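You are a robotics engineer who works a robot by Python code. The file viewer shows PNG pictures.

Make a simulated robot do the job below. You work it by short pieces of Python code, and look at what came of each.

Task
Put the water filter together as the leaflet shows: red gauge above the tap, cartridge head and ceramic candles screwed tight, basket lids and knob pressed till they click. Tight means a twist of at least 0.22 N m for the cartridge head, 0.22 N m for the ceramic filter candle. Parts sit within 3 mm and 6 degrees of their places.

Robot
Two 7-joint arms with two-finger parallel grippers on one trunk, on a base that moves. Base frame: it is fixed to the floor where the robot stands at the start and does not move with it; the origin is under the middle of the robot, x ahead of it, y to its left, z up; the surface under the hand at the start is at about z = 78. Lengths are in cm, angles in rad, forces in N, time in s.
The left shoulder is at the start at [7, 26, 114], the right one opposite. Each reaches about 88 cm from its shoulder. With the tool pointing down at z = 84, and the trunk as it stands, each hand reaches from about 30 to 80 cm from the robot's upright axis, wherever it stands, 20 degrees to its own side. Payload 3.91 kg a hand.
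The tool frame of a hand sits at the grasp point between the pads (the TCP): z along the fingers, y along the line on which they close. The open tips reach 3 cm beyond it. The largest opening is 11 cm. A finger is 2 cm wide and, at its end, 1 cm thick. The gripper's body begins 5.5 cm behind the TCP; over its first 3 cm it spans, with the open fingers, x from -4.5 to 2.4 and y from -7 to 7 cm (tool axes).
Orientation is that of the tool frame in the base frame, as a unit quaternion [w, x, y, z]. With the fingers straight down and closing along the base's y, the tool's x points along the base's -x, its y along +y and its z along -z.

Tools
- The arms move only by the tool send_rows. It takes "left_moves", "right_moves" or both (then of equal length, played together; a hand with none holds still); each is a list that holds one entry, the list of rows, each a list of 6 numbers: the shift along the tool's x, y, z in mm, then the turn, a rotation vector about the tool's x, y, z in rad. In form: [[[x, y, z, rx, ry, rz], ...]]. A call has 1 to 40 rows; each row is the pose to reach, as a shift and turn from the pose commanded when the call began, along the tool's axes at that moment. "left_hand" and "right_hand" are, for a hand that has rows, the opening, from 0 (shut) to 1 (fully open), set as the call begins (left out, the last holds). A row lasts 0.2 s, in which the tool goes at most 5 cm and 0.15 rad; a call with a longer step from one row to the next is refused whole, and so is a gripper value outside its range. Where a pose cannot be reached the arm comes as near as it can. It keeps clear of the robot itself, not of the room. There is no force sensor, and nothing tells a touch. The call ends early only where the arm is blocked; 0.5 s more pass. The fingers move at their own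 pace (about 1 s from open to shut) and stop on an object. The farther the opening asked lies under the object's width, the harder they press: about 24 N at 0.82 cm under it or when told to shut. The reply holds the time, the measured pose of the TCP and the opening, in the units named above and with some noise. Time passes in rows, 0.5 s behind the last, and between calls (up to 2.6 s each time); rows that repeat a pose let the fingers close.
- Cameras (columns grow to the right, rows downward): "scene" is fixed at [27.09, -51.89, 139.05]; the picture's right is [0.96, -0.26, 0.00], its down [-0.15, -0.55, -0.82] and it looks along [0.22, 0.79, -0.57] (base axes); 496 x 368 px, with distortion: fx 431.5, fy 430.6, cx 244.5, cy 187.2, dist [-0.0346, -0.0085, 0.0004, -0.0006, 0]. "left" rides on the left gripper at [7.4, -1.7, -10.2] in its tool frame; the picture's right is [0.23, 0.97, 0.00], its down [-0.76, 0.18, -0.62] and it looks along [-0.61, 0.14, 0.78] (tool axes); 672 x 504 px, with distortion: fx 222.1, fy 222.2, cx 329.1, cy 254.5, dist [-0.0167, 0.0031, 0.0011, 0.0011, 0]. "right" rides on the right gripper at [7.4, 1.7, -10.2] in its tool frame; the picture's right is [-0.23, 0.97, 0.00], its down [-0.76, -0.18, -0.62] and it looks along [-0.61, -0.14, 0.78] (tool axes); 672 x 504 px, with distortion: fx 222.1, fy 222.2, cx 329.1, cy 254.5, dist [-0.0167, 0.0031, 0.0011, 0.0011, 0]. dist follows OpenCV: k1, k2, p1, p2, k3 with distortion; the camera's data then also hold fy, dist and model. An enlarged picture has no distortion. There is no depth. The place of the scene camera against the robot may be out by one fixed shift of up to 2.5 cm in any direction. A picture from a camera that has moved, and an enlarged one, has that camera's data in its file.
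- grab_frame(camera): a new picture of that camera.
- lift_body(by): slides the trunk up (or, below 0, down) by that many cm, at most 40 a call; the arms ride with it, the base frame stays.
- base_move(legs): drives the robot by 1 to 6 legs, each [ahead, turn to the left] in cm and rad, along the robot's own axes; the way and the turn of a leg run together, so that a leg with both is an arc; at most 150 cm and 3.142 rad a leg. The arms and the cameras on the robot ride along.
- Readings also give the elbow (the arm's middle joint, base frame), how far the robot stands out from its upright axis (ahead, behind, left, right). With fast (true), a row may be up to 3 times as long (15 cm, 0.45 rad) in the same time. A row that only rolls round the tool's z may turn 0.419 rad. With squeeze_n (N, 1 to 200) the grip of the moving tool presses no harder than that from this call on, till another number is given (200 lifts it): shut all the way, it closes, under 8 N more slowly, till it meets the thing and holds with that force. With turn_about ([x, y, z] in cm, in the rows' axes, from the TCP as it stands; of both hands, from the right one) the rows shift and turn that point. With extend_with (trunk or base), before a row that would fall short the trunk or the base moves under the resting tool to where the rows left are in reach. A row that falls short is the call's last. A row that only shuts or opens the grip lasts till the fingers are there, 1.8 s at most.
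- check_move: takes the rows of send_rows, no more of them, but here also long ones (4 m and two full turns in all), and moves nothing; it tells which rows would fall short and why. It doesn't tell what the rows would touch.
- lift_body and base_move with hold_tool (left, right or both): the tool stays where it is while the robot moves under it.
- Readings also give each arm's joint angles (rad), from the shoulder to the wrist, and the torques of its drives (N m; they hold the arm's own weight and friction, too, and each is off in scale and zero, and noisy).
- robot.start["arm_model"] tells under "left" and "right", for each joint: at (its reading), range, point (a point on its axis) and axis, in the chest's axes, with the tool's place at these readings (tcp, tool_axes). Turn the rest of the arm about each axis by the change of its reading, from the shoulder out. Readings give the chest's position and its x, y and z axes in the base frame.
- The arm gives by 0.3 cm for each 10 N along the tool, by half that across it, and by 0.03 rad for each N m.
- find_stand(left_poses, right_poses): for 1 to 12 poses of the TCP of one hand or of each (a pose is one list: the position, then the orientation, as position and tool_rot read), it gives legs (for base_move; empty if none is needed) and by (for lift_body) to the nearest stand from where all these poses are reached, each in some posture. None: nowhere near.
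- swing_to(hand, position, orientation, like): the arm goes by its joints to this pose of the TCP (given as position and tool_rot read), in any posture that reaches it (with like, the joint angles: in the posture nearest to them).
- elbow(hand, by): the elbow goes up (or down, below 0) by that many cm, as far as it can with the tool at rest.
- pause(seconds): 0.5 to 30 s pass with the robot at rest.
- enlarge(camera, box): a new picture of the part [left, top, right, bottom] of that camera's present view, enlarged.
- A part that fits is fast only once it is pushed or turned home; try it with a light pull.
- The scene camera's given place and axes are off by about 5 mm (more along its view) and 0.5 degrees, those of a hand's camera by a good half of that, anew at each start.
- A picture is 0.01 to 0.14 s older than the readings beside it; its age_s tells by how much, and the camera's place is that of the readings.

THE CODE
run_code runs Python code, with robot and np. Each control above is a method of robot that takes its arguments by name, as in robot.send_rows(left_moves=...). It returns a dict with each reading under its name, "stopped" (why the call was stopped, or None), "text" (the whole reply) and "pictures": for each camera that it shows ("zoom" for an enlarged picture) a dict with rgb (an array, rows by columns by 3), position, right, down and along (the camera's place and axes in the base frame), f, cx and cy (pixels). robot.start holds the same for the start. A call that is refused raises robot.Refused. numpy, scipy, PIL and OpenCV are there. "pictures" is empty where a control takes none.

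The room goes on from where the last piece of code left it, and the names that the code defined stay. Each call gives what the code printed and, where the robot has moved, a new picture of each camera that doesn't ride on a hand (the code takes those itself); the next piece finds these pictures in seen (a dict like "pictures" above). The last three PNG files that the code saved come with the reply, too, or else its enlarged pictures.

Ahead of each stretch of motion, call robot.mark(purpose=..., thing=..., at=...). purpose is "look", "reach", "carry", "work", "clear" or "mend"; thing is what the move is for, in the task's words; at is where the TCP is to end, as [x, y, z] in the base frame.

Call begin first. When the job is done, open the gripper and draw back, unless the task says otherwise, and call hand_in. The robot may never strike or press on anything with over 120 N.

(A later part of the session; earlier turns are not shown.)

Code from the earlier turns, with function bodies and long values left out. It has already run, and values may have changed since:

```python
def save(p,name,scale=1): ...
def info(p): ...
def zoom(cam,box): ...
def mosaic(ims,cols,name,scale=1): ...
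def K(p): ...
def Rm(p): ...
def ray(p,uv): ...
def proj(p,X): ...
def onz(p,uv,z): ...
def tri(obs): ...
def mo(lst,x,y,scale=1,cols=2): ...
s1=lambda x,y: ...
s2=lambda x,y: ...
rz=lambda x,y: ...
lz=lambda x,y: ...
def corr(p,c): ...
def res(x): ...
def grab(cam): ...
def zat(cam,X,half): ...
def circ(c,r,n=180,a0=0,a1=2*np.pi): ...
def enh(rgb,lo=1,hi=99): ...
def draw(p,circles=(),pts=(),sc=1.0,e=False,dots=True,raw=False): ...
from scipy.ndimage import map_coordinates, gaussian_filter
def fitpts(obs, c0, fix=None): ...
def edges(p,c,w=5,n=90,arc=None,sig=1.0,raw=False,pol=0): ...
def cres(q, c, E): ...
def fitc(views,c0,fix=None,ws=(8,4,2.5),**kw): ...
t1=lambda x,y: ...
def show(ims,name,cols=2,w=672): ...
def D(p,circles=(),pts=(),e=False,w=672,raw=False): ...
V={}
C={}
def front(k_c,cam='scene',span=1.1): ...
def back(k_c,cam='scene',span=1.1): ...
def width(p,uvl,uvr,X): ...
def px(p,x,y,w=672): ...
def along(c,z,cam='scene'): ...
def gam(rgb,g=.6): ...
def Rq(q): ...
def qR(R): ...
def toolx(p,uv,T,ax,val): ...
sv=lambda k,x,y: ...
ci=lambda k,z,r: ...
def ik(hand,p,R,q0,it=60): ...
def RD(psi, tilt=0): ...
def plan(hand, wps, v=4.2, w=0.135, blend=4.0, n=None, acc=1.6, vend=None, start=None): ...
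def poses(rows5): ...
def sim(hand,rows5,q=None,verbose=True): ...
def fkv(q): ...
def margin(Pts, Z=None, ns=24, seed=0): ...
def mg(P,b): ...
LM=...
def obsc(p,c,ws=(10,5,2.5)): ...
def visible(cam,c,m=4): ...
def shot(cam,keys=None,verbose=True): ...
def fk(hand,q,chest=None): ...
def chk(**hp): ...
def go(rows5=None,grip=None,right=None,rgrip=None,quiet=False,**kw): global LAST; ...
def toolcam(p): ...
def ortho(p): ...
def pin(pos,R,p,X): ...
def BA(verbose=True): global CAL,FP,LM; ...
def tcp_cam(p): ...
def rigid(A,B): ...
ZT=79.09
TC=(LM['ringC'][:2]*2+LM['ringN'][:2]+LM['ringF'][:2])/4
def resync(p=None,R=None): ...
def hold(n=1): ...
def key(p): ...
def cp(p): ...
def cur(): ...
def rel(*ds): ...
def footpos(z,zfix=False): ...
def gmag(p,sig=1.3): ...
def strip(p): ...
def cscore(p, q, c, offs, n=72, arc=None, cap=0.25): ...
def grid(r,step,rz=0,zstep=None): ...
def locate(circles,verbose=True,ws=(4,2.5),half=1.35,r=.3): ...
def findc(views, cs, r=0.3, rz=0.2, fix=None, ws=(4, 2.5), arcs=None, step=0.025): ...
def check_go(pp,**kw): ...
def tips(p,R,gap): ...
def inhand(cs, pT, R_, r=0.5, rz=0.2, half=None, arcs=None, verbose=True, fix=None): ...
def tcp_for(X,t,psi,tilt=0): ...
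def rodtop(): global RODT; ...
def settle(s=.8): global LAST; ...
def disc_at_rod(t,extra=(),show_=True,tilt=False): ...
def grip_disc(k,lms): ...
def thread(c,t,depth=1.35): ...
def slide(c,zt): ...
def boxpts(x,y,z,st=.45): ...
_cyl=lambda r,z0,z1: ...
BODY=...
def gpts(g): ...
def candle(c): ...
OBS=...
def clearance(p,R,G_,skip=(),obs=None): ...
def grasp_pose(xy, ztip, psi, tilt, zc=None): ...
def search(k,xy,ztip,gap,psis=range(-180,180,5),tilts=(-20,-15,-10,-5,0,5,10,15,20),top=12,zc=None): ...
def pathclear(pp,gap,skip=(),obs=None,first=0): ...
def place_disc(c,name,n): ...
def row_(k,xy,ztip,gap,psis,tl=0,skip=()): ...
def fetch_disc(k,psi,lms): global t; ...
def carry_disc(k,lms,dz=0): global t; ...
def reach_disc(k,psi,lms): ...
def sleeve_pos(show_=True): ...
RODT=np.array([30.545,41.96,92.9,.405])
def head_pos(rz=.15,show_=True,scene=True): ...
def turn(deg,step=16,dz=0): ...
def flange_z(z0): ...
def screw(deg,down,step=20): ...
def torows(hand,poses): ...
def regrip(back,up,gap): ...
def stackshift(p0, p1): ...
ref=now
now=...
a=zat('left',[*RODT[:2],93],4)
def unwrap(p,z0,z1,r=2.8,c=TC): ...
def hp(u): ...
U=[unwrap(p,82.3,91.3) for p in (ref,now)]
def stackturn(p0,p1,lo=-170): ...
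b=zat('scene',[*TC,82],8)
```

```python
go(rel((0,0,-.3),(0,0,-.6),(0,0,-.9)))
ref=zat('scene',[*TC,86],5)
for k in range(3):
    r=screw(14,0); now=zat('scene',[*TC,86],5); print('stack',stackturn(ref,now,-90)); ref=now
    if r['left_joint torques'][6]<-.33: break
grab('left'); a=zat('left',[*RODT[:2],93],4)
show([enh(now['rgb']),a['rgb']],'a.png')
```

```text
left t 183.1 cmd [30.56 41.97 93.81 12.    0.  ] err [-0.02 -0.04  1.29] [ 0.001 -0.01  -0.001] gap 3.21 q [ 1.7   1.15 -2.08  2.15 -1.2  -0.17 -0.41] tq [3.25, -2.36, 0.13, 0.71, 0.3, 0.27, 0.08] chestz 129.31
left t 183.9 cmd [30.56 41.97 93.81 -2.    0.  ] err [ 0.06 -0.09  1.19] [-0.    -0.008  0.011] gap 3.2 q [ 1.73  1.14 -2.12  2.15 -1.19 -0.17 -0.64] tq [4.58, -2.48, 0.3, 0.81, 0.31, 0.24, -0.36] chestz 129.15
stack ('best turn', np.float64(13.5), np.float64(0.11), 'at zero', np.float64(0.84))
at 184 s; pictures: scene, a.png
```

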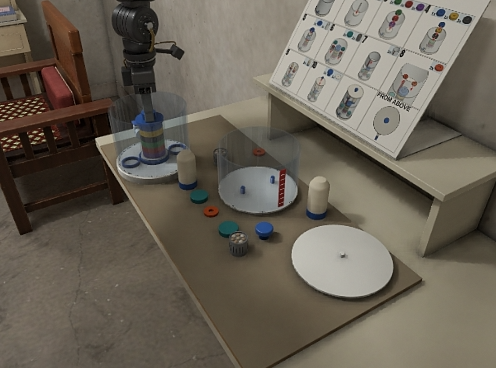

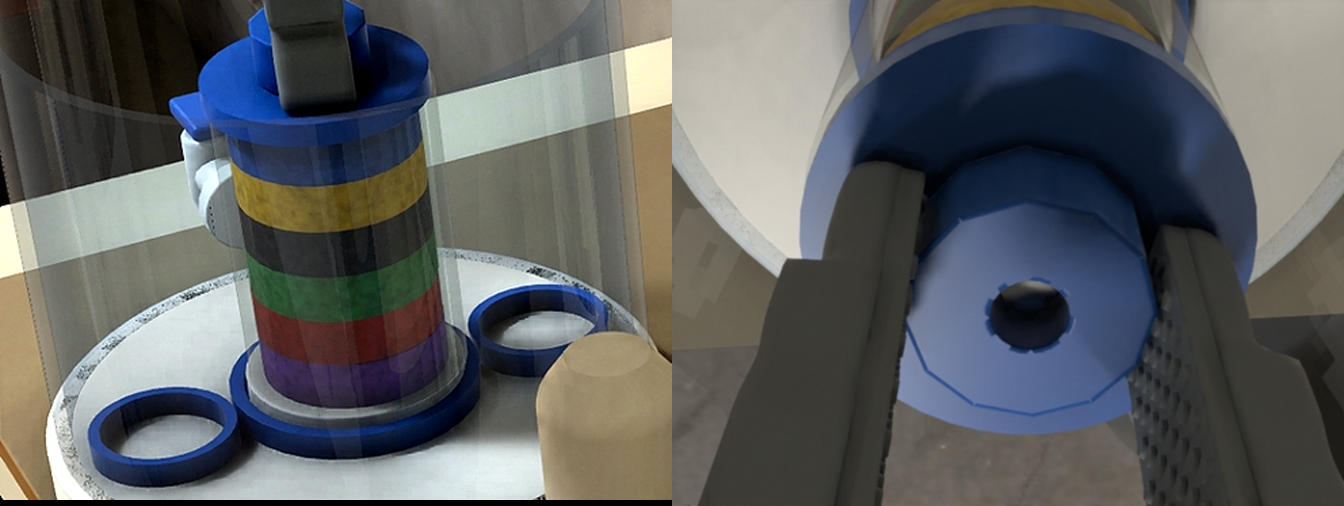

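```python
robot.mark(purpose='clear',thing='cartridge head',at=[*RODT[:2],101])
go(rel((0,0,.5),(0,0,1.0),(0,0,1.35)))
go(hold(),grip=5.4)
print(flange_z(91.35)[:2])
for k in ('tealA','tealB','basA','basB'):
    b=zat('scene',C[k][:3],3); o,i=findc([b],[C[k]],r=.2,rz=0,fix=[2]); print(k,o[0],i,C[k])
row_('tealA',C['tealA'][:2],ZT+.12,5.4,range(-45,200,15))
row_('basA',C['basA'][:2],81.7,5.4,range(-45,200,15),skip=('tealA',))
o=search('tealB',C['tealB'][:2],ZT+.12,5.2,psis=range(-130,200,5),tilts=(-15,-10,-5,0,5,10,15))
print([x for x in o if x[2]==0][:6])
row_('basB',C['basB'][:2],81.7,5.4,range(-45,200,15))
```

```text
left t 185.4 cmd [30.56 41.97 95.16 -2.    0.  ] err [-0.09 -0.11 -0.09] [ 0.002 -0.006  0.001] gap 3.23 q [ 1.74  1.15 -2.12  2.17 -1.2  -0.17 -0.64] tq [14.85, -2.98, 7.67, 1.06, -0.33, 0.4, 0.07] chestz 129.03
left t 186.9 cmd [30.56 41.97 95.16 -2.    0.  ] err [-0.13 -0.09 -0.08] [ 0.004  0.004 -0.001] gap 5.4 q [ 1.74  1.14 -2.12  2.16 -1.2  -0.16 -0.64] tq [13.58, -2.43, 7.26, 0.35, 0.02, -0.08, 0.01] chestz 129.04
(array([30.459, 41.96 , 91.365,  3.305]), [68])
tealA [42.335 11.93  80.133  2.028] [82] [42.34  11.932 80.133  2.028]
tealB [38.609 24.522 80.148  2.037] [90] [38.61  24.534 80.148  2.037]
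basA [42.981  5.939 82.474  1.722] [67] [42.878  5.87  82.474  1.722]
basB [46.693 37.792 82.512  1.731] [64] [46.713 37.756 82.512  1.731]
tealA [(-45, 0.27, 'upper'), (-30, 0.09, 'upper'), (-15, -0.16, 'upper'), (0, -0.09, 'basA'), (15, -0.15, 'basA'), (30, 0.15, 'basA'), (45, 0.17, 'upper'), (60, 0.17, 'upper'), (75, 0.17, 'upper'), (90, 0.86, 'upper'), (105, 0.04, 'upper'), (120, -0.15, 'upper'), (135, 0.27, 'upper'), (150, 0.09, 'upper'), (165, -0.16, 'upper'), (180, -0.09, 'basA'), (195, -0.15, 'basA')]
basA [(-45, 0.9, 'knob'), (-30, 1.43, 'knob'), (-15, 2.3, 'knob'), (0, 3.17, 'knob'), (15, 3.91, 'knob'), (30, 3.53, 'upper'), (45, 3.29, 'knob'), (60, 2.46, 'knob'), (75, 1.56, 'knob'), (90, 0.95, 'knob'), (105, 0.9, 'knob'), (120, 0.94, 'knob'), (135, 0.9, 'knob'), (150, 1.43, 'knob'), (165, 2.3, 'knob'), (180, 3.17, 'knob'), (195, 3.91, 'knob')]
tealB [(0.46, 45, -15, 'candA'), (0.17, -35, 0, 'upper'), (0.17, -30, 0, 'upper'), (0.17, -25, 0, 'upper'), (0.3, 40, -15, 'candA'), (0.25, 40, -10, 'candA'), (0.17, -40, -5, 'candA'), (0.17, 140, 5, 'candA'), (0.2, -130, 15, 'upper'), (0.2, 50, -15, 'upper'), (0.07, -35, -5, 'candA'), (0.07, 145, 5, 'candA')]
[(0.17, -35, 0, 'upper'), (0.17, -30, 0, 'upper'), (0.17, -25, 0, 'upper'), (-0.19, -20, 0, 'candA'), (-0.21, -40, 0, 'upper'), (-0.26, 140, 0, 'upper')]
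basB [(-45, 2.46, 'upper'), (-30, 1.19, 'upper'), (-15, 0.36, 'upper'), (0, 0.15, 'upper'), (15, 0.57, 'upper'), (30, 0.42, 'upper'), (45, 0.15, 'upper'), (60, 0.55, 'upper'), (75, 1.53, 'upper'), (90, 1.49, 'upper'), (105, 1.61, 'lower'), (120, 0.13, 'lower'), (135, -0.79, 'lower'), (150, -0.89, 'lower'), (165, -0.89, 'lower'), (180, -0.38, 'lower'), (195, 0.57, 'upper')]
at 187 s; pictures: scene, 839_zoom.png, 840_zoom.png, 841_zoom.png
```

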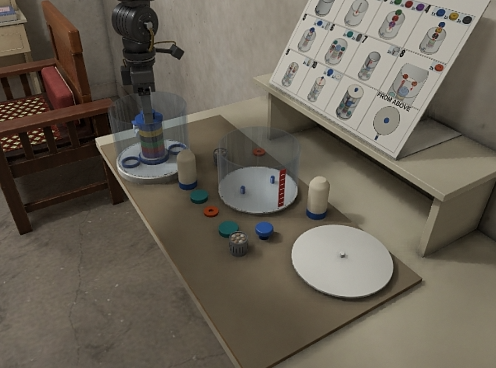

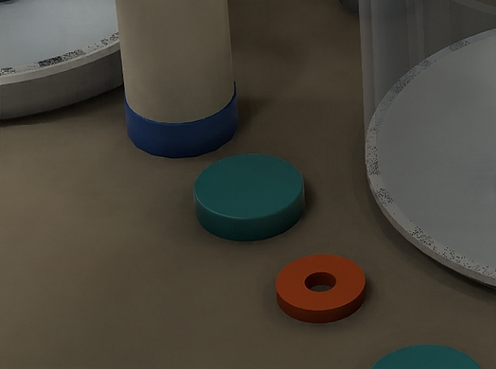

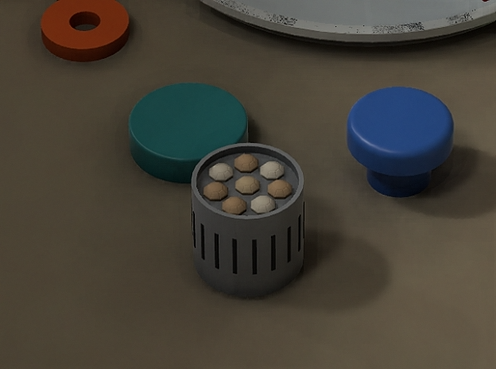

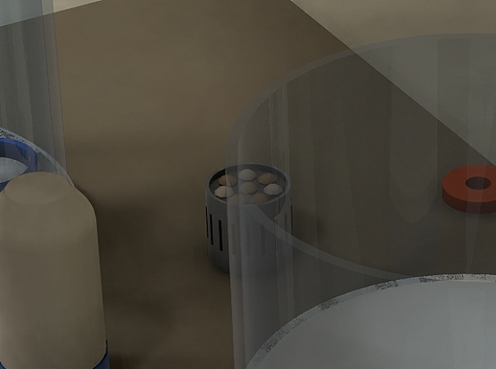

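```python
def search2(k,xy,ztip,w,psis,tilts=(0,),oys=(-2,-1.5,-1,-.5,0,.5,1,1.5,2),oxs=(0,),top=8,skip=()):
    out=[]
    for oy in oys:
        gap=w+2*abs(oy)+1.2; G_=gpts(gap)
        for psi in psis:
            for tl in tilts:
                R=RD(psi,tl)
                for ox in oxs:
                    p=grasp_pose(xy,ztip,psi,tl)+oy*R[:,1]+ox*RD(psi)[:,0]
                    d,wh=clearance(p,R,G_,skip=(k,)+skip); out.append((d,psi,tl,oy,ox,wh))
    out.sort(key=lambda o:-(min(o[0],1.0)-.015*abs(o[2])-.12*abs(o[3])-.3*abs(o[4]))); print(k,out[:top]); return out
o=search2('tealA',C['tealA'][:2],ZT+.12,4.1,range(-40,150,5),oys=(-1,-.5,0,.5,1))
o=search2('tealB',C['tealB'][:2],ZT+.12,4.1,range(-130,200,10),tilts=(-12,-6,0,6,12),oys=(-2,-1,0,1,2),skip=('tealA','basA'),top=14)
```

```text
tealA [(1.32, 85, 0, -0.5, 0, 'knob'), (1.07, 90, 0, -0.5, 0, 'upper'), (0.91, 85, 0, 0, 0, 'upper'), (1.09, 80, 0, -1, 0, 'upper'), (1.32, 85, 0, -1, 0, 'knob'), (1.31, 90, 0, -1, 0, 'upper'), (1.08, 95, 0, -1, 0, 'upper'), (1.1, 130, 0, -1, 0, 'upper')]
tealB [(0.79, 50, -12, -2, 0, 'candA'), (0.79, -130, 12, 2, 0, 'candA'), (0.48, 140, 0, -2, 0, 'upper'), (0.56, 130, 6, -2, 0, 'candA'), (0.56, -50, -6, 2, 0, 'candA'), (0.52, 50, -6, -2, 0, 'upper'), (0.52, -130, 6, 2, 0, 'upper'), (0.51, -60, -6, 2, 0, 'upper'), (0.17, -30, 0, 0, 0, 'upper'), (0.37, 150, 0, -2, 0, 'candA'), (0.26, 40, -12, 0, 0, 'candA'), (0.28, 130, 6, -1, 0, 'upper'), (0.28, -50, -6, 1, 0, 'upper'), (0.17, -30, 0, -1, 0, 'upper')]
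at 187 s; pictures: none, as the robot has not moved
```

```python
def gpts(g):
    f=np.vstack([boxpts((-1,1),(g/2,g/2+1.05),(.3,3)),boxpts((-1,1),(g/2,g/2+1.6),(-4.2,.3)),boxpts((-1.35,1.35),(g/2,g/2+1.6),(-5.5,-4.2))])
    return np.vstack([f,f*[1,-1,1],BODY])
g=grasp_pose(C['tealA'][:2],ZT+.65,86,0)-.5*RD(86)[:,1]; c0=cur()
robot.mark(purpose='reach',thing='basket lid',at=[float(v) for v in g-[0,0,.5]])
pp=plan('left',[(*c0[:2],102,10,0),(*g[:2],99,86,0),(*g,86,0)],blend=[4,6],vend=.8)
print(pathclear(pp,6.3,skip=('tealA',),first=5))
check_go(pp,grip=6.3)
pT,R_,pics=locate([LM['gasA'],C['ufloor'],LM['candA']],r=.3); grab('scene')
a=zat('left',C['tealA'][:3],3); b=zat('scene',C['tealA'][:3],3)
c,e=fitc([a,b],C['tealA'],ws=(8,4,2)); print(c,e,'in tool',R_.T@(c[:3]-pT))
cb,e=fitc([a,b],[*c[:2],ZT,2.05],fix=[0,1,2],ws=(5,3)); print(cb)
show([D(a,[c,cb]),D(b,[c,cb],tips(pT,R_,6.3))],'a.png')
```

```text
(1.33, 'upper', 16)
left t 191.1 cmd [41.84 11.97 82.74 86.    0.  ] err [-0.19  0.01 -0.12] [-0.001  0.001 -0.002] gap 6.31 q [ 1.4   0.21 -2.06  1.54 -1.04 -0.14  1.25] tq [22.64, -0.95, 7.47, 0.35, 0.03, -0.12, 0.08] chestz 129.25
located nz [ 0.09  -0.067 -0.015 -0.    -0.     0.001] inl [100, 30] tcp [41.713 11.952 82.702] tcp-cmd [-0.128 -0.014 -0.038] rot err [-0.002  0.001 -0.003]
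[42.339 11.944 80.128  2.042] 0.2571607345819581 in tool [0.042 0.628 2.573]
[42.339 11.944 79.09   2.023]
at 191 s; pictures: scene, a.png
```

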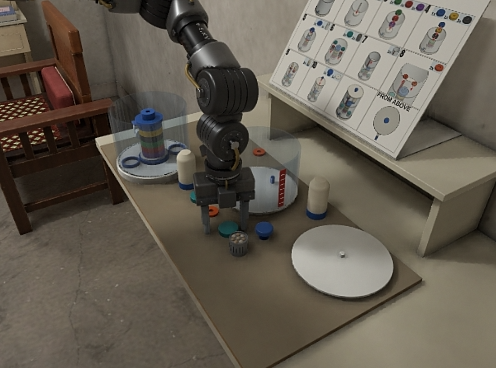

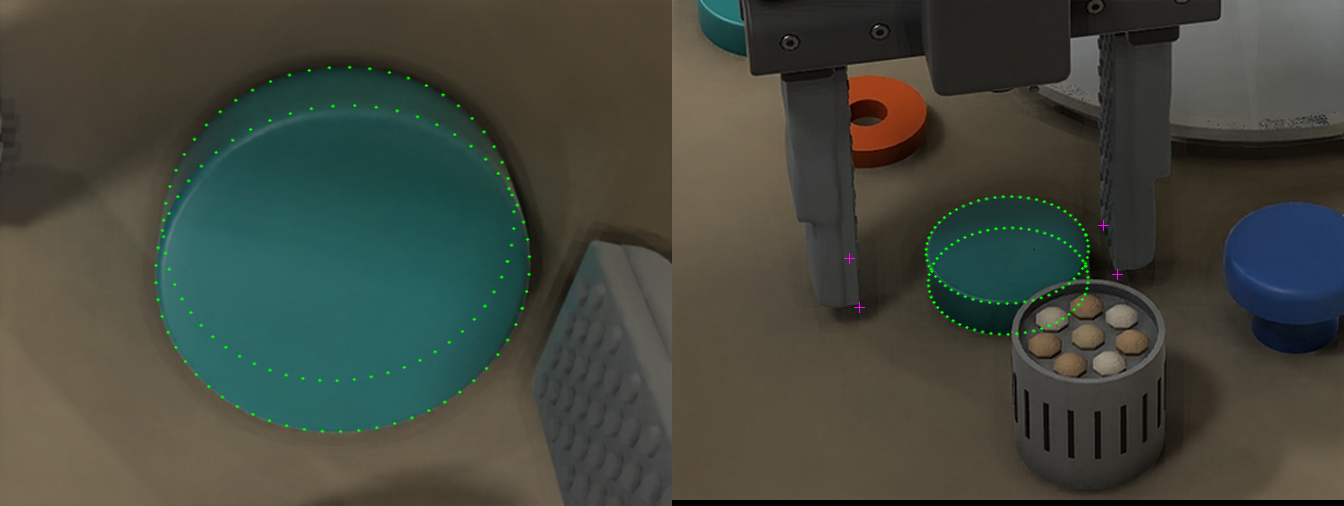

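```python
BAS={}
for k in ('basA','basB'):
    vs=V[k][:2]+[zat('scene',C[k][:3],2.5)]
    cs,i=findc(vs,[[*C[k][:2],82.47,1.8],[*C[k][:2],82.47,1.62]],r=.25,rz=.15); print(k,cs,i)
    co,e=fitc(vs,cs[0],ws=(2.5,2)); ci_,e2=fitc(vs,cs[1],ws=(2.5,2)); print(co,e,ci_,e2)
    cb,e=fitc(vs[2:],[*co[:2],ZT,1.8],fix=[0,1,2],arc=front(co),ws=(4,2)); print('base',cb); BAS[k]=co
    if k=='basA': im=[D(v,[co,ci_,cb]) for v in vs[1:]]
go(rel((0,0,-.3),(0,0,-.5)))
r=go(hold(),grip=0,squeeze_n=8)
pT,R_,pics=locate([LM['gasA'],C['ufloor']],r=.3)
X=pT+R_@[0,0,2.07]
tL,out,a=inhand([[*X[:2],80.128,2.04],[*X[:2],ZT,2.03]],pT,R_,r=.3,rz=.1); grab('scene')
show(im+[D(a,out),D(zat('scene',X,3),out)],'a.png')
```

```text
basA [array([42.86 ,  5.827, 82.634,  1.8  ]), array([42.86 ,  5.827, 82.634,  1.62 ])] [94, 81, 50, 60, 98, 87]
[42.868  5.828 82.632  1.795] 0.23231156014177276 [42.873  5.84  82.617  1.64 ] 0.21444781637439245
base [42.868  5.828 79.09   1.817]
basB [array([46.548, 37.684, 82.597,  1.8  ]), array([46.548, 37.684, 82.597,  1.62 ])] [38, 57, 91, 78, 32, 24]
[46.547 37.693 82.589  1.803] 0.22715725082975452 [46.551 37.695 82.583  1.637] 0.4870874558055246
base [46.547 37.693 79.09   1.734]
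left t 191.8 cmd [41.84 11.97 82.24 86.    0.  ] err [ 0.08  0.09 -0.09] [-0.003  0.    -0.002] gap 6.31 q [ 1.4   0.21 -2.06  1.52 -1.03 -0.15  1.24] tq [22.51, -0.96, 7.26, 0.53, 0.02, -0.1, 0.04] chestz 129.24
left t 193.8 cmd [41.84 11.97 82.24 86.    0.  ] err [ 0.1   0.09 -0.08] [-0.001  0.001 -0.002] gap 4.06 q [ 1.39  0.21 -2.06  1.52 -1.03 -0.14  1.24] tq [22.43, -1.32, 7.35, 0.56, -0.04, -0.06, 0.04] chestz 129.25
located nz [-0.006 -0.18   0.014 -0.001 -0.     0.001] inl [100, 30] tcp [41.821 11.948 82.247] tcp-cmd [-0.02  -0.018  0.007] rot err [-0.003  0.001 -0.002]
in hand [ 0.018 -0.014  2.129] [67, 50]
at 194 s; pictures: scene, a.png
```

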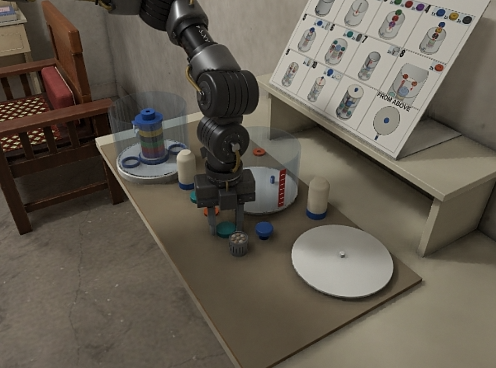

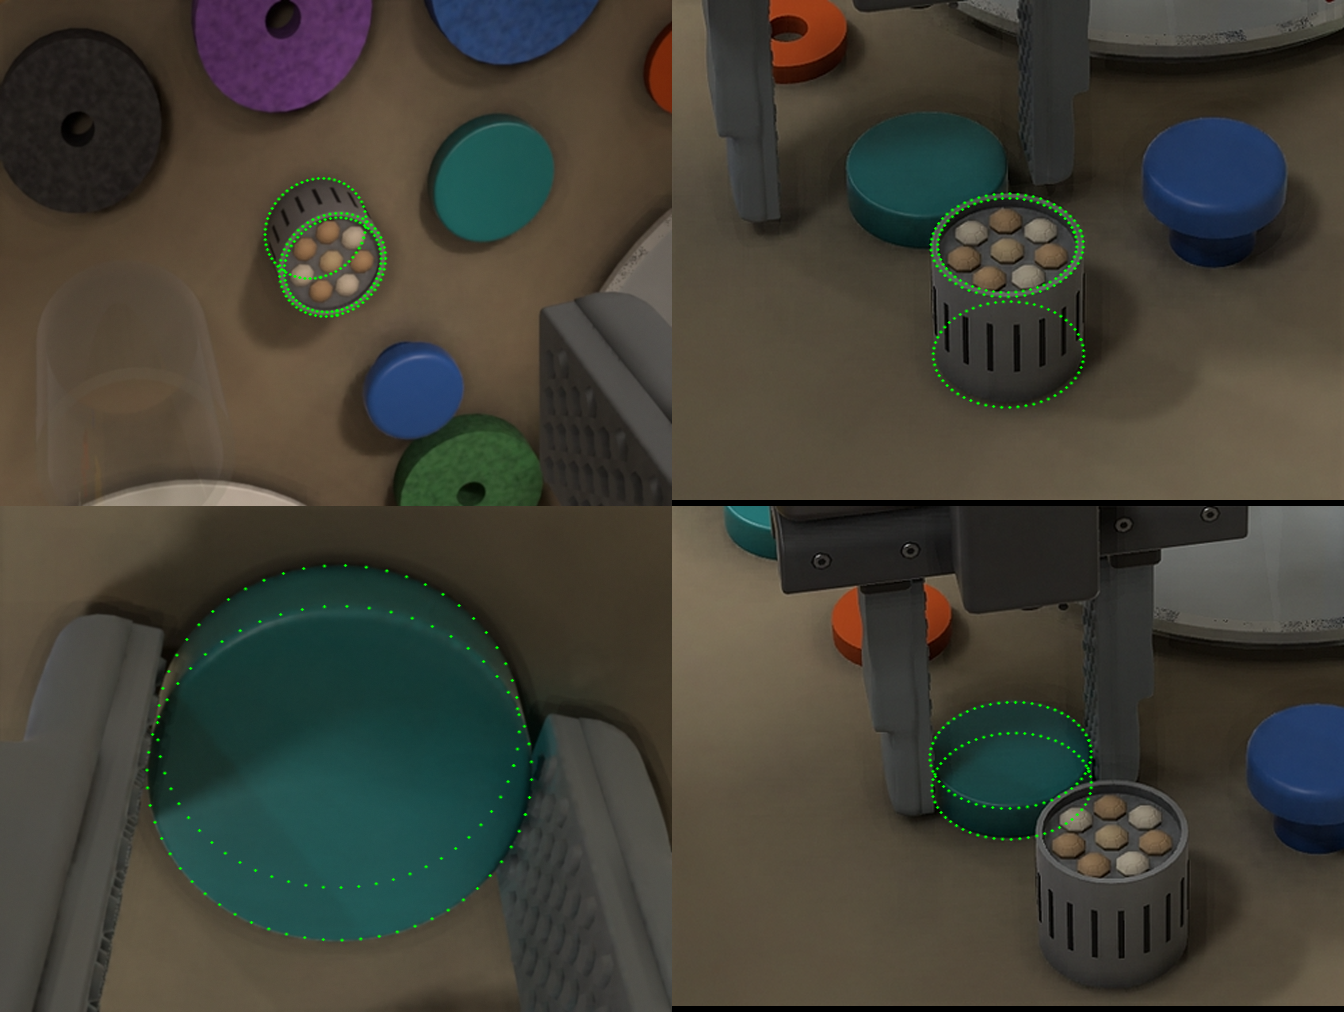

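```python
OBS.pop('tealA'); B=np.array([42.868,5.83,82.61,1.8])
robot.mark(purpose='carry',thing='basket lid',at=[*B[:2],85])
g=tcp_for([*B[:2],B[2]+.45+1.04],tL,86)+[0,0,.05]; c0=cur()
check_go(plan('left',[(*c0[:2],87.8,86,0),(*g[:2],87.8,86,0),(*g,86,0)],blend=[2,1.2],v=2.5,acc=.8,vend=.5)); settle(.5)
def lid_over(B,lms,rz=.1,show_=True):
    pT,R_,pics=locate(lms,r=.3); grab('scene')
    X=pT+R_@tL; a=zat('left',X-[0,0,2],3.4); b=zat('scene',X-[0,0,2],3)
    cs=[[*X,2.04],[*X[:2],X[2]-1.04,2.03]]
    o,i=findc([a,b],cs,r=.25,rz=rz)
    ob,ib=findc([a,b],[[*B[:2],ZT,1.8]],r=.25,rz=0,fix=[2])
    oa,ia=findc([a],cs,r=.25,rz=rz); oba,iba=findc([a],[[*B[:2],ZT,1.8]],r=.25,rz=0,fix=[2])
    print('lid',o[0],i,'basket foot',ob[0],ib,'off',o[0][:2]-ob[0][:2],'(hand cam only',oa[0][:2]-oba[0][:2],') lid bottom over rim',o[1][2]-B[2],'in hand',R_.T@(o[0][:3]-pT))
    if show_: show([D(a,o+ob),D(b,o+ob)],'a.png')
    return o[0],ob[0]
c,bf=lid_over(B,[LM['gasA'],C['ufloor'],C['tealB'],LM['lid']])
```

```text
left t 195.9 cmd [42.88  5.81 86.28 86.    0.  ] err [-0.12 -0.11  0.  ] [-0.001  0.001 -0.002] gap 4.06 q [ 1.45  0.07 -2.01  1.46 -1.11 -0.07  1.32] tq [22.82, -1.52, 7.57, 0.01, -0.01, -0.06, 0.03] chestz 129.16
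located nz [-0.032 -0.093 -0.026 -0.001 -0.001 -0.001] inl [17, 60] tcp [42.775  5.725 86.189] tcp-cmd [-0.105 -0.086 -0.09 ] rot err [-0.002  0.001 -0.002]
lid [42.759  5.757 84.083  2.04 ] [70, 42, 72, 48] basket foot [42.913  5.874 79.09   1.8  ] [54, 27] off [-0.155 -0.117] (hand cam only [-0.154 -0.125] ) lid bottom over rim 0.4333781671740127 in hand [ 0.035 -0.017  2.105]
at 196 s; pictures: scene, a.png
```

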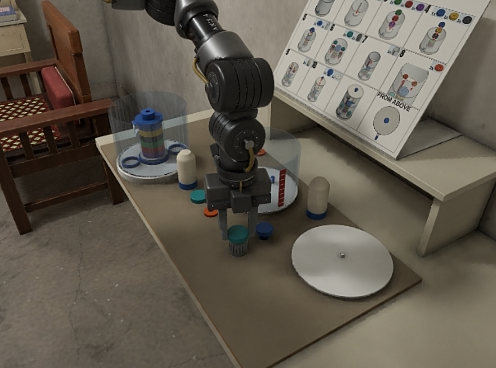

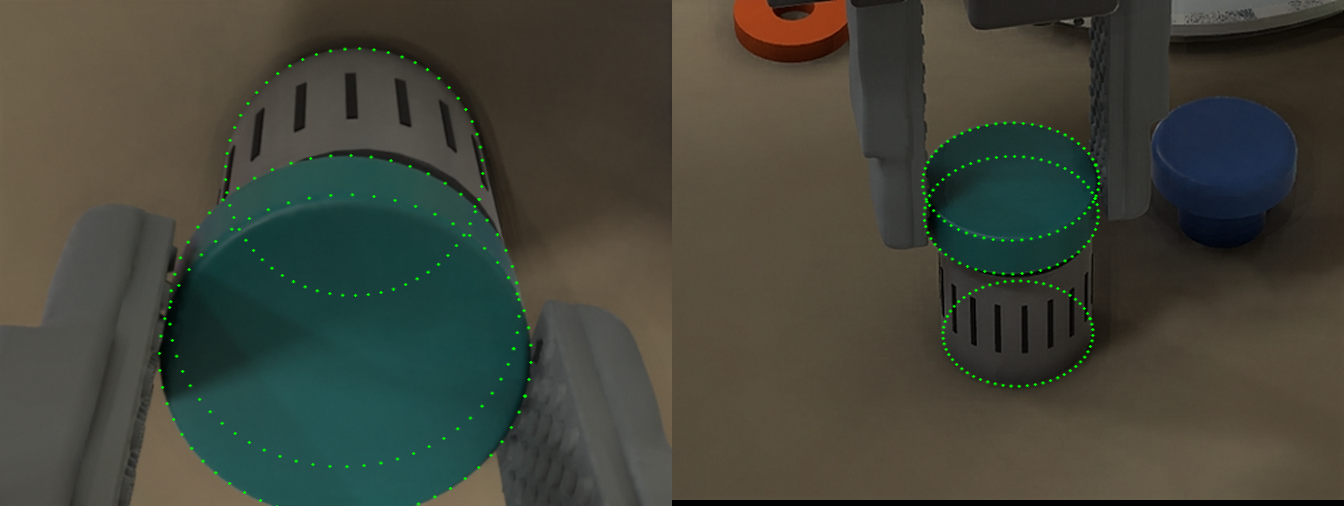

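```python
go(rel((.1,.08,-.1),(.1,.08,-.25)))
c,bf=lid_over(B,[LM['gasA'],C['ufloor'],C['tealB'],LM['lid']])
```

```text
left t 197.1 cmd [42.98  5.89 86.03 86.    0.  ] err [-0.11 -0.07 -0.04] [-0.001  0.001 -0.002] gap 4.06 q [ 1.44  0.07 -2.01  1.45 -1.11 -0.07  1.31] tq [22.58, -1.63, 7.48, -0.23, 0.04, 0.0, -0.01] chestz 129.16
located nz [-0.084 -0.081  0.045 -0.     0.    -0.   ] inl [17, 65] tcp [42.912  5.818 85.968] tcp-cmd [-0.068 -0.073 -0.061] rot err [-0.002  0.002 -0.002]
lid [42.896  5.833 83.839  2.04 ] [54, 37, 71, 57] basket foot [42.897  5.866 79.09   1.8  ] [51, 35] off [-0.002 -0.033] (hand cam only [-0.004 -0.031] ) lid bottom over rim 0.18899761743827526 in hand [ 0.018 -0.014  2.129]
at 197 s; pictures: scene, a.png
```

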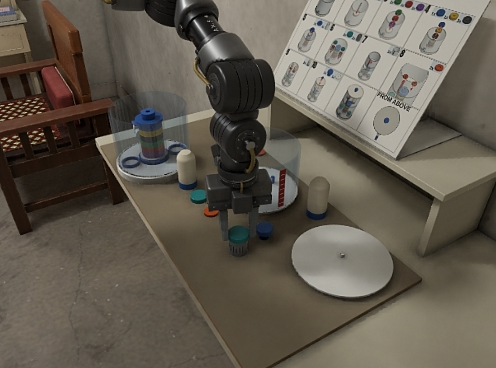

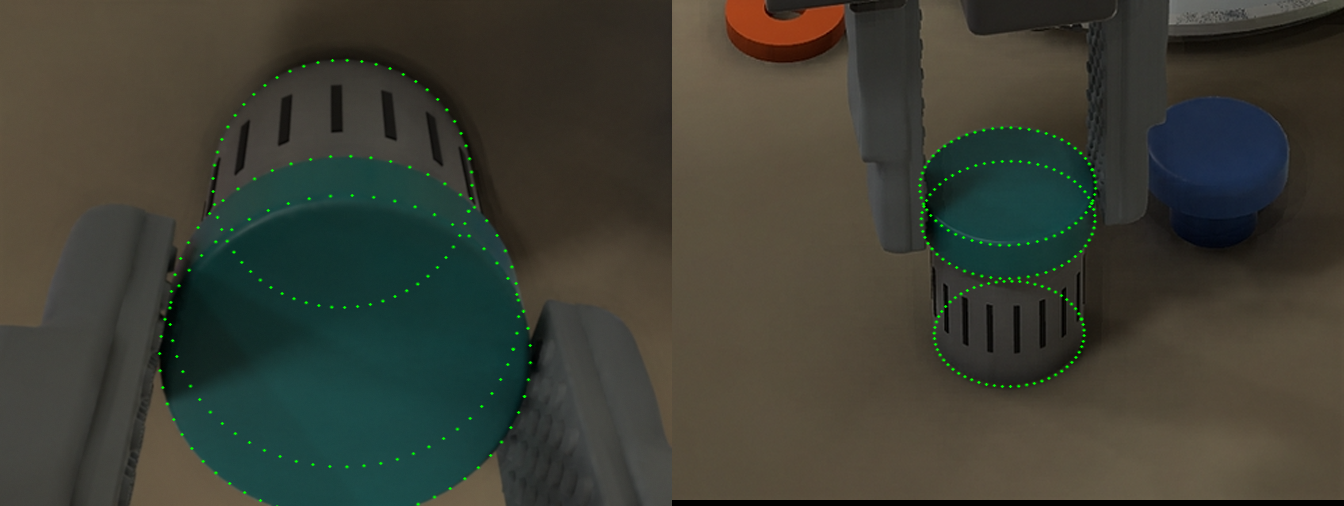

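```python
go(rel((0,.01,-.15),(0,.01,-.35),(0,.01,-.55),(0,.01,-.75),(0,.01,-.9)))
c,bf=lid_over(B,[LM['gasA'],C['ufloor'],C['tealB'],LM['lid']],rz=.3)
```

```text
left t 198.4 cmd [42.98  5.9  85.13 86.    0.  ] err [-0.06 -0.01 -0.11] [-0.001 -0.001 -0.002] gap 4.06 q [ 1.43  0.07 -2.02  1.42 -1.1  -0.08  1.3 ] tq [21.74, -0.89, 6.82, 0.1, -0.08, -0.03, -0.01] chestz 129.16
located nz [ 0.098 -0.08   0.081 -0.001 -0.    -0.   ] inl [14, 62] tcp [43.052  5.971 85.005] tcp-cmd [ 0.072  0.07  -0.124] rot err [-0.001  0.001 -0.003]
lid [43.042  5.999 82.894  2.04 ] [62, 44, 74, 54] basket foot [43.077  5.954 79.09   1.8  ] [52, 38] off [-0.035  0.045] (hand cam only [-0.036  0.039] ) lid bottom over rim -0.7557086868127243 in hand [ 0.029 -0.011  2.111]
at 198 s; pictures: scene, a.png
```

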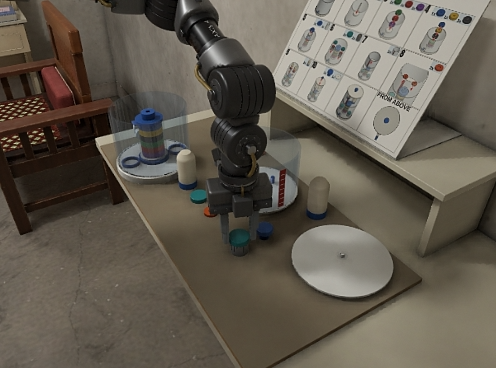

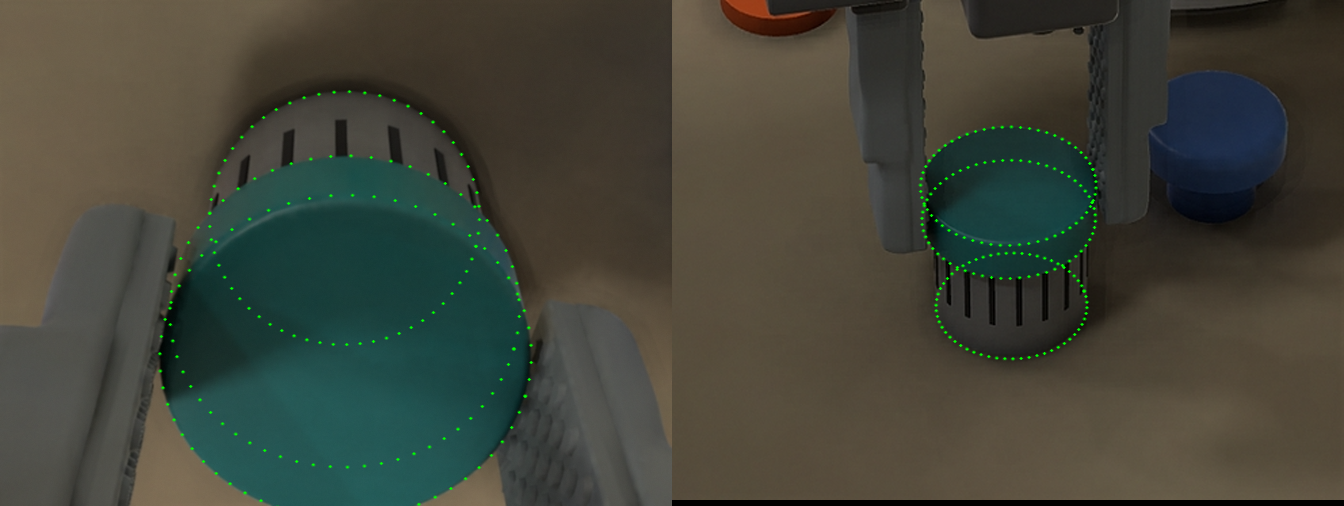

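```python
robot.mark(purpose='work',thing='basket lid',at=[*c[:2],84.8])
B[:2]=bf[:2]
go(rel((0,0,-.1),(0,0,-.25),(0,0,-.45),(0,0,-.65),(0,0,-.85),(0,0,-1.0)),grip=0,squeeze_n=22)
c,bf=lid_over(B,[LM['gasA'],C['ufloor'],C['tealB'],LM['lid']],rz=.4)
```

```text
left t 199.8 cmd [42.98  5.9  84.13 86.    0.  ] err [0.01 0.05 0.75] [-0.    -0.003 -0.001] gap 3.98 q [ 1.42  0.06 -2.02  1.41 -1.1  -0.08  1.29] tq [13.74, -2.09, 3.28, -0.48, 0.5, -0.18, -0.02] chestz 129.25
located nz [ 0.055 -0.071 -0.063 -0.    -0.001  0.001] inl [11, 72] tcp [42.934  5.925 84.931] tcp-cmd [-0.046  0.024  0.802] rot err [-0.001 -0.002 -0.002]
lid [42.931  5.943 82.8    2.04 ] [55, 50, 72, 42] basket foot [42.935  5.923 79.09   1.8  ] [62, 32] off [-0.004  0.02 ] (hand cam only [-0.008  0.021] ) lid bottom over rim -0.8499816109429759 in hand [ 0.018 -0.009  2.131]
at 200 s; pictures: scene, a.png
```

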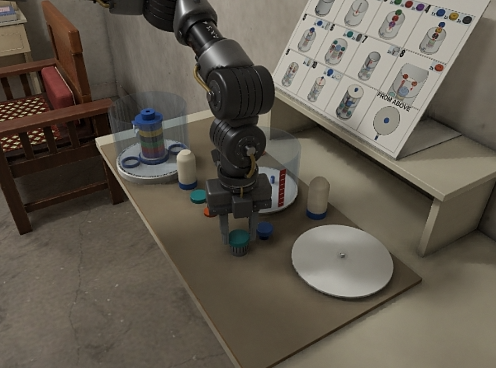

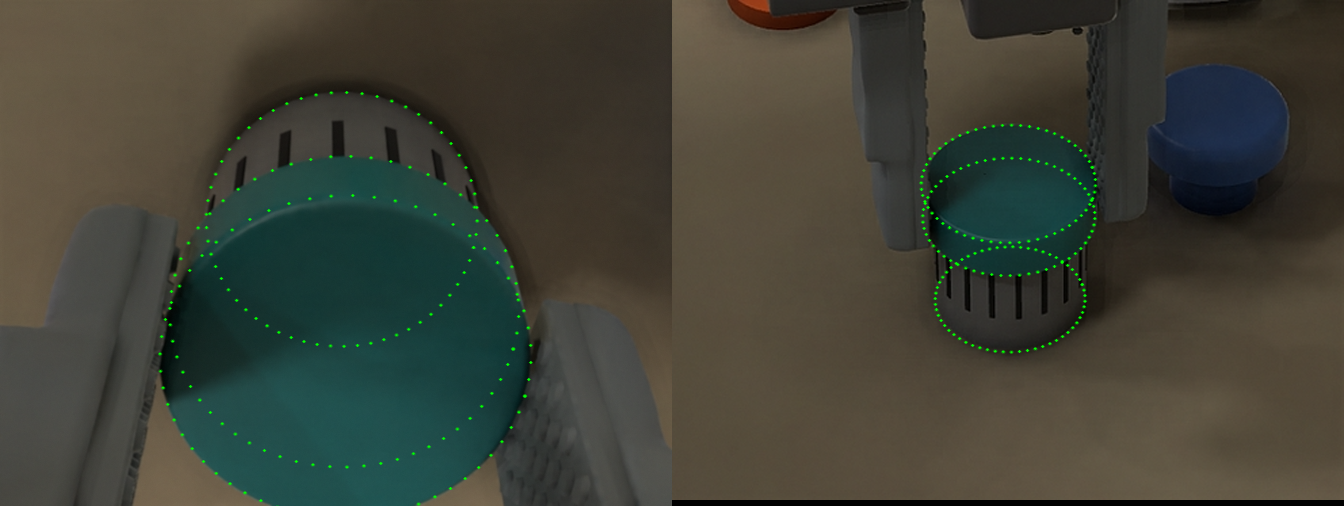

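```python
go(rel((0,0,-.2),(0,0,-.4)))
c2,bf=lid_over(B,[LM['gasA'],C['ufloor'],C['tealB'],LM['lid']],rz=.4)
```

```text
left t 200.4 cmd [42.98  5.9  83.73 86.    0.  ] err [0.01 0.04 1.15] [-0.    -0.006 -0.001] gap 4.02 q [ 1.42  0.06 -2.02  1.41 -1.1  -0.08  1.29] tq [10.42, -1.34, 1.79, 0.38, 0.64, 0.03, 0.09] chestz 129.18
located nz [ 0.141 -0.105  0.019 -0.001 -0.001  0.   ] inl [17, 65] tcp [43.022  5.903 84.832] tcp-cmd [0.042 0.002 1.103] rot err [ 0.    -0.004 -0.003]
lid [43.008  5.957 82.758  2.04 ] [47, 27, 72, 44] basket foot [43.027  5.937 79.09   1.8  ] [47, 28] off [-0.019  0.021] (hand cam only [-0.012 -0.012] ) lid bottom over rim -0.891535088198296 in hand [ 0.051 -0.027  2.073]
at 200 s; pictures: scene, a.png
```

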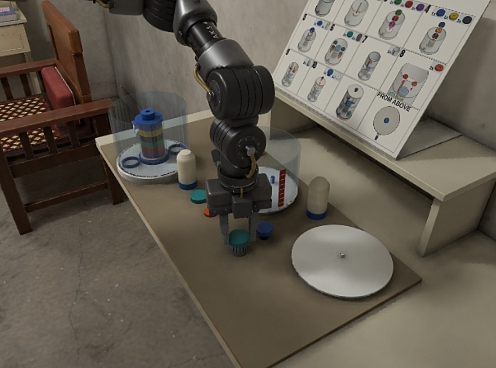

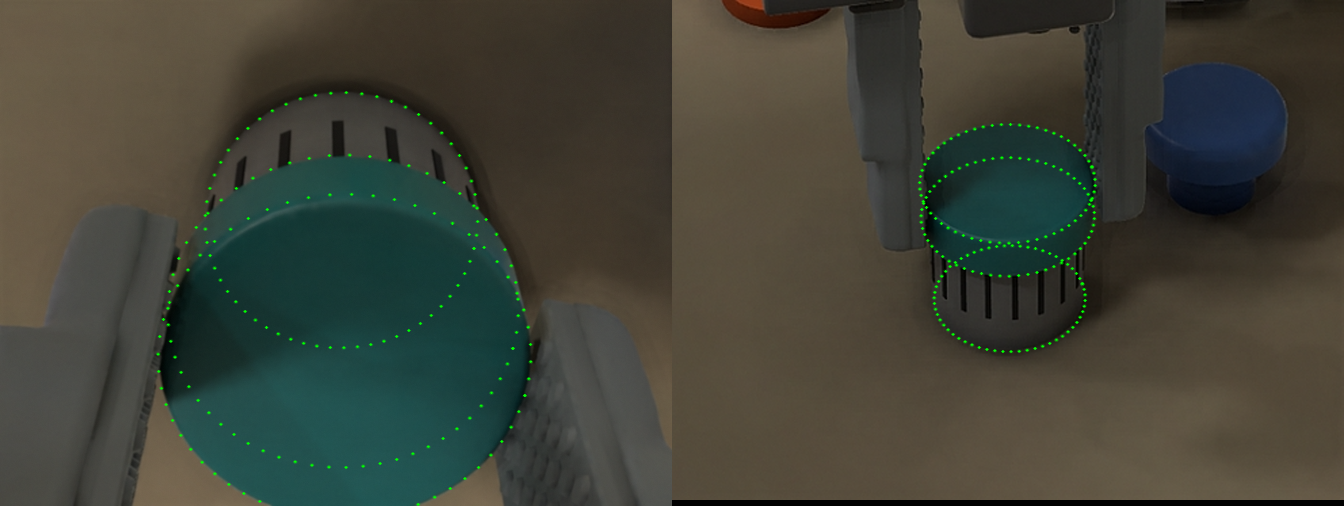

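```python
robot.mark(purpose='work',thing='basket lid',at=[*c2[:2],86])
go(rel((0,0,.6),(0,0,1.15)),quiet=True)
go(hold(),grip=5.0,quiet=True)
pT,R_,pics=locate([C['tealB'],LM['gasA'],LM['lid']],r=.3); grab('scene')
a=zat('left',c2[:3],3); b=zat('scene',c2[:3],3)
o,i=findc([a,b],[[*c2[:2],82.8,2.04],[*c2[:2],81.76,2.03]],r=.25,rz=.15); e=R_.T@(o[0][:3]-pT); print(o[0],i,e)
d=R_@(e-[.38,0,2.38]); print(d)
go(rel(d))
go(hold(),grip=0,squeeze_n=6)
go(rel((0,0,.25),(0,0,.6),(0,0,.9)))
tL=np.array([.38,0,2.38])
pT,R_,pics=locate([C['tealB'],LM['gasA'],LM['lid']],r=.3); grab('scene')
X=pT+R_@tL; a=zat('left',X-[0,0,1.5],3.2); b=zat('scene',X-[0,0,1.5],3)
def bas_cs(X): return [[*X,2.04],[*X[:2],X[2]-1.04,2.03],[*X[:2],X[2]-3.71,1.8]]
o,i=findc([a,b],bas_cs(X),r=.3,rz=.25); tL=R_.T@(o[0][:3]-pT); print(o,i,tL)
show([D(a,o),D(b,o,tips(pT,R_,4.06))],'a.png')
```

```text
located nz [ 0.026 -0.035 -0.05  -0.001  0.     0.001] inl [70] tcp [42.891  5.934 84.806] tcp-cmd [-0.089  0.033 -0.073] rot err [-0.003 -0.    -0.002]
[42.885  5.938 82.843  2.04 ] [64, 41, 30, 24] [ 0.008 -0.007  1.963]
[-0.033 -0.369  0.417]
left t 202.6 cmd [42.95  5.53 85.3  86.    0.  ] err [-0.09 -0.03 -0.06] [-0.003 -0.003 -0.001] gap 5.01 q [ 1.43  0.06 -2.01  1.42 -1.11 -0.08  1.3 ] tq [23.54, -0.84, 7.74, 0.25, -0.1, -0.09, 0.09] chestz 129.17
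left t 203.8 cmd [42.95  5.53 85.3  86.    0.  ] err [-0.11 -0.02 -0.06] [-0.003 -0.003 -0.001] gap 4.07 q [ 1.43  0.06 -2.01  1.42 -1.11 -0.08  1.3 ] tq [22.54, -0.9, 7.84, 0.3, -0.07, -0.03, 0.06] chestz 129.17
left t 204.8 cmd [42.95  5.53 86.2  86.    0.  ] err [ 0.01  0.01 -0.16] [-0.001 -0.001 -0.001] gap 4.07 q [ 1.44  0.07 -2.    1.44 -1.12 -0.08  1.31] tq [23.73, -0.93, 8.08, 0.23, -0.08, -0.08, 0.1] chestz 129.17
located nz [ 0.045 -0.051 -0.094 -0.001  0.     0.001] inl [70] tcp [42.884  5.525 86.132] tcp-cmd [-0.063 -0.006 -0.065] rot err [-0.003 -0.    -0.002]
[array([42.907,  5.95 , 83.717,  2.04 ]), array([42.907,  5.95 , 82.677,  2.03 ]), array([42.907,  5.95 , 80.007,  1.8  ])] [68, 38, 31, 62, 45, 25] [ 0.432 -0.008  2.414]
at 205 s; pictures: scene, a.png
```

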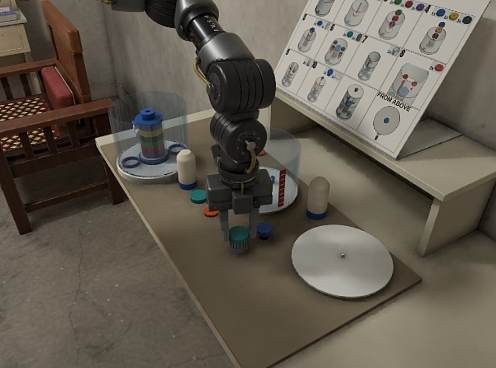

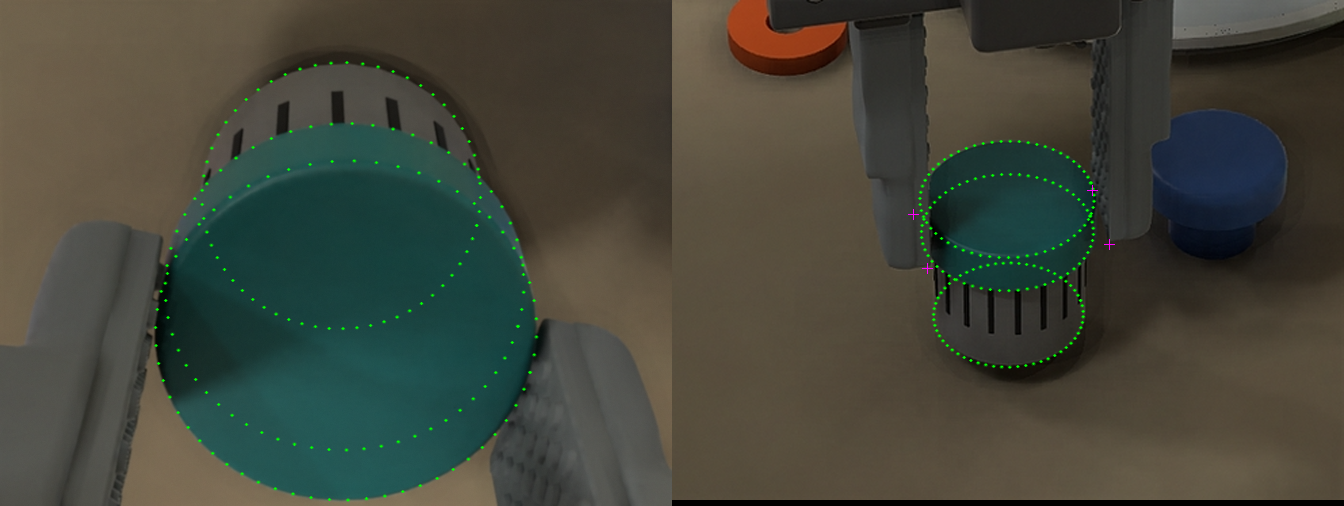

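```python
OBS.pop('basA')
RF=LM['ringF'].copy(); RN=LM['ringN'].copy(); AZR=np.degrees(np.arctan2(*(RF[:2]-RN[:2])[::-1])); print(AZR)
robot.mark(purpose='carry',thing='mineral basket',at=[*RF[:2],89.8])
uF=(RF[:2]-TC)/np.linalg.norm(RF[:2]-TC)
g=tcp_for([*(RF[:2]-.15*uF),97.6],tL,AZR); c0=cur()
pp=plan('left',[(*c0[:2],99,80,0),(*(g[:2]+[2,-12]),104,35,0),(*g[:2],104.5,AZR,0),(*g,AZR,0)],blend=[6,5,2.2],v=3.6,acc=.7,vend=.6)
print(pathclear(pp[:-6],4.1))
r=check_go(pp); settle(.5)
def bas_pos(ring,other,rz=.15,show_=True):
    pT,R_,pics=locate([ring,np.r_[ring[:3],1.86],LM['ringC'],LM['candA'],other]); grab('scene')
    X=pT+R_@tL; a=zat('left',X-[0,0,2],3.6); b=zat('scene',X-[0,0,2.5],3.5)
    o,i=findc([a,b],bas_cs(X),r=.3,rz=rz)
    ob,ib=findc([a,b],[o[2]],r=.12,rz=0,fix=[2],step=.02); oa,ia=findc([a],[o[2]],r=.12,rz=0,fix=[2],step=.02)
    print('lid',o[0],i,'in hand',R_.T@(o[0][:3]-pT),'\n foot',ob[0],ib,'off',ob[0][:2]-ring[:2],'hand cam only',oa[0][:2]-ring[:2],'over ring',ob[0][2]-ring[2],'rail over rim',pT[2]+5.5-94.9)
    if show_: show([D(a,o[:2]+ob+[ring]),D(b,o[:2]+ob+[ring])],'a.png')
    return ob[0],pT
f,pT=bas_pos(RF,RN)
```

```text
15.552020003991581
(2.56, 'knob', 0)
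left t 209.4 cmd [ 35.85  43.44 100.01  15.55   0.  ] err [ 0.11  0.09 -0.25] [-0.002 -0.    -0.003] gap 4.07 q [ 1.91  1.08 -2.17  2.01 -1.24  0.02 -0.42] tq [16.33, -4.44, 8.39, -0.23, -0.01, -0.13, 0.06] chestz 129.08
located nz [-0.093  0.141  0.065  0.    -0.001  0.001] inl [85, 82, 34, 81, 21] tcp [35.748 43.46  99.956] tcp-cmd [-0.104  0.02  -0.058] rot err [-0.002  0.    -0.002]
lid [36.158 43.584 97.538  2.04 ] [57, 37, 51, 55, 52, 52] in hand [ 0.431 -0.015  2.417] 
 foot [36.158 43.584 93.828  1.8  ] [50, 50] off [-0.252 -0.019] hand cam only [-0.263 -0.021] over ring 11.916288757355659 rail over rim 10.555760119623045
at 210 s; pictures: scene, a.png
```

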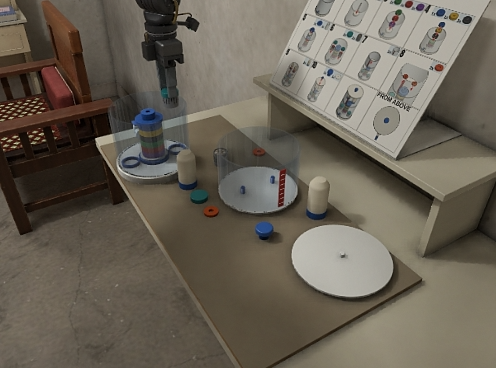

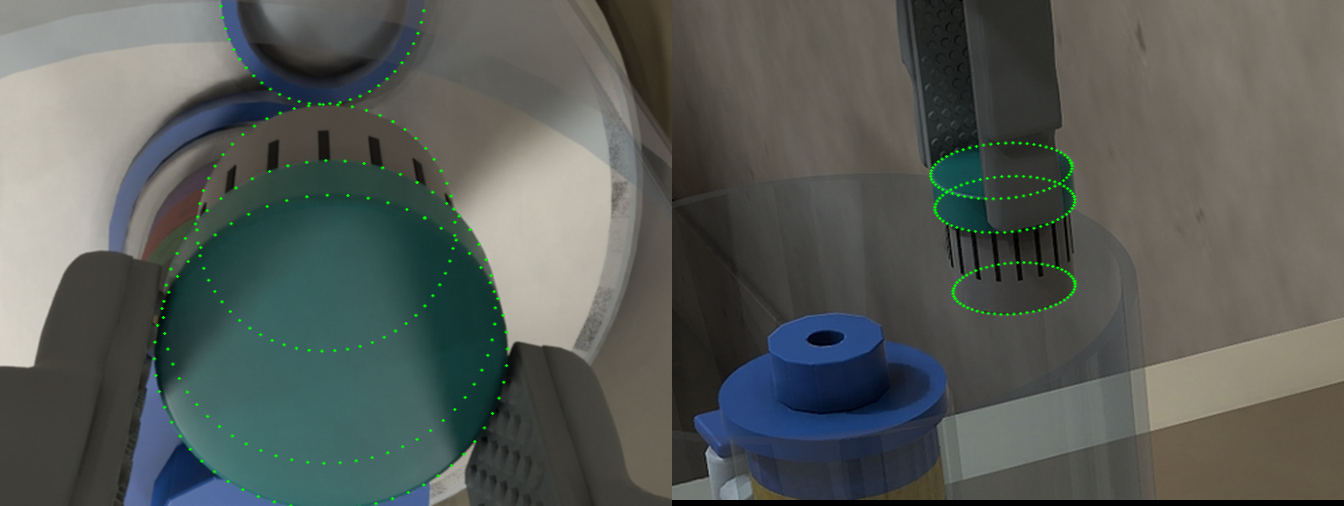

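```python
c0=cur()
go(plan('left',[c0+[.12,.03,-3,0,0],c0+[.18,.04,-9.75,0,0]],v=1.6,acc=.6,vend=.3,blend=1)); settle(.5)
f,pT=bas_pos(RF,RN)
R_=RD(AZR); corners=[pT+R_@np.array([x,y,-5.5]) for x in (2.4,-2.4) for y in (5.55,-5.55)]
b=zat('scene',[36.5,39,95],4); show([D(b,[[*TC,94.9,9.07],[*TC,94.9,8.65]],corners,e=True)],'b.png',1,w=672)
```

```text
left t 212.1 cmd [36.03 43.48 90.26 15.55  0.  ] err [-0.03  0.12 -0.  ] [ 0.     0.    -0.003] gap 4.07 q [ 1.63  1.04 -2.14  1.88 -1.07 -0.12 -0.51] tq [16.33, -1.73, 7.78, 0.08, 0.01, -0.12, 0.02] chestz 128.98
located nz [-0.03   0.171  0.099 -0.    -0.002 -0.   ] inl [67, 55, 27, 84, 17] tcp [35.948 43.482 90.409] tcp-cmd [-0.084  0.002  0.146] rot err [-0.002  0.    -0.002]
lid [36.361 43.6   87.995  2.04 ] [41, 48, 38, 58, 42, 52] in hand [ 0.432 -0.008  2.414] 
 foot [36.345 43.602 84.285  1.8  ] [52, 54] off [-0.065 -0.002] hand cam only [-0.064 -0.006] over ring 2.373673936091606 rail over rim 1.009447236292985
at 213 s; pictures: scene, a.png, b.png
```

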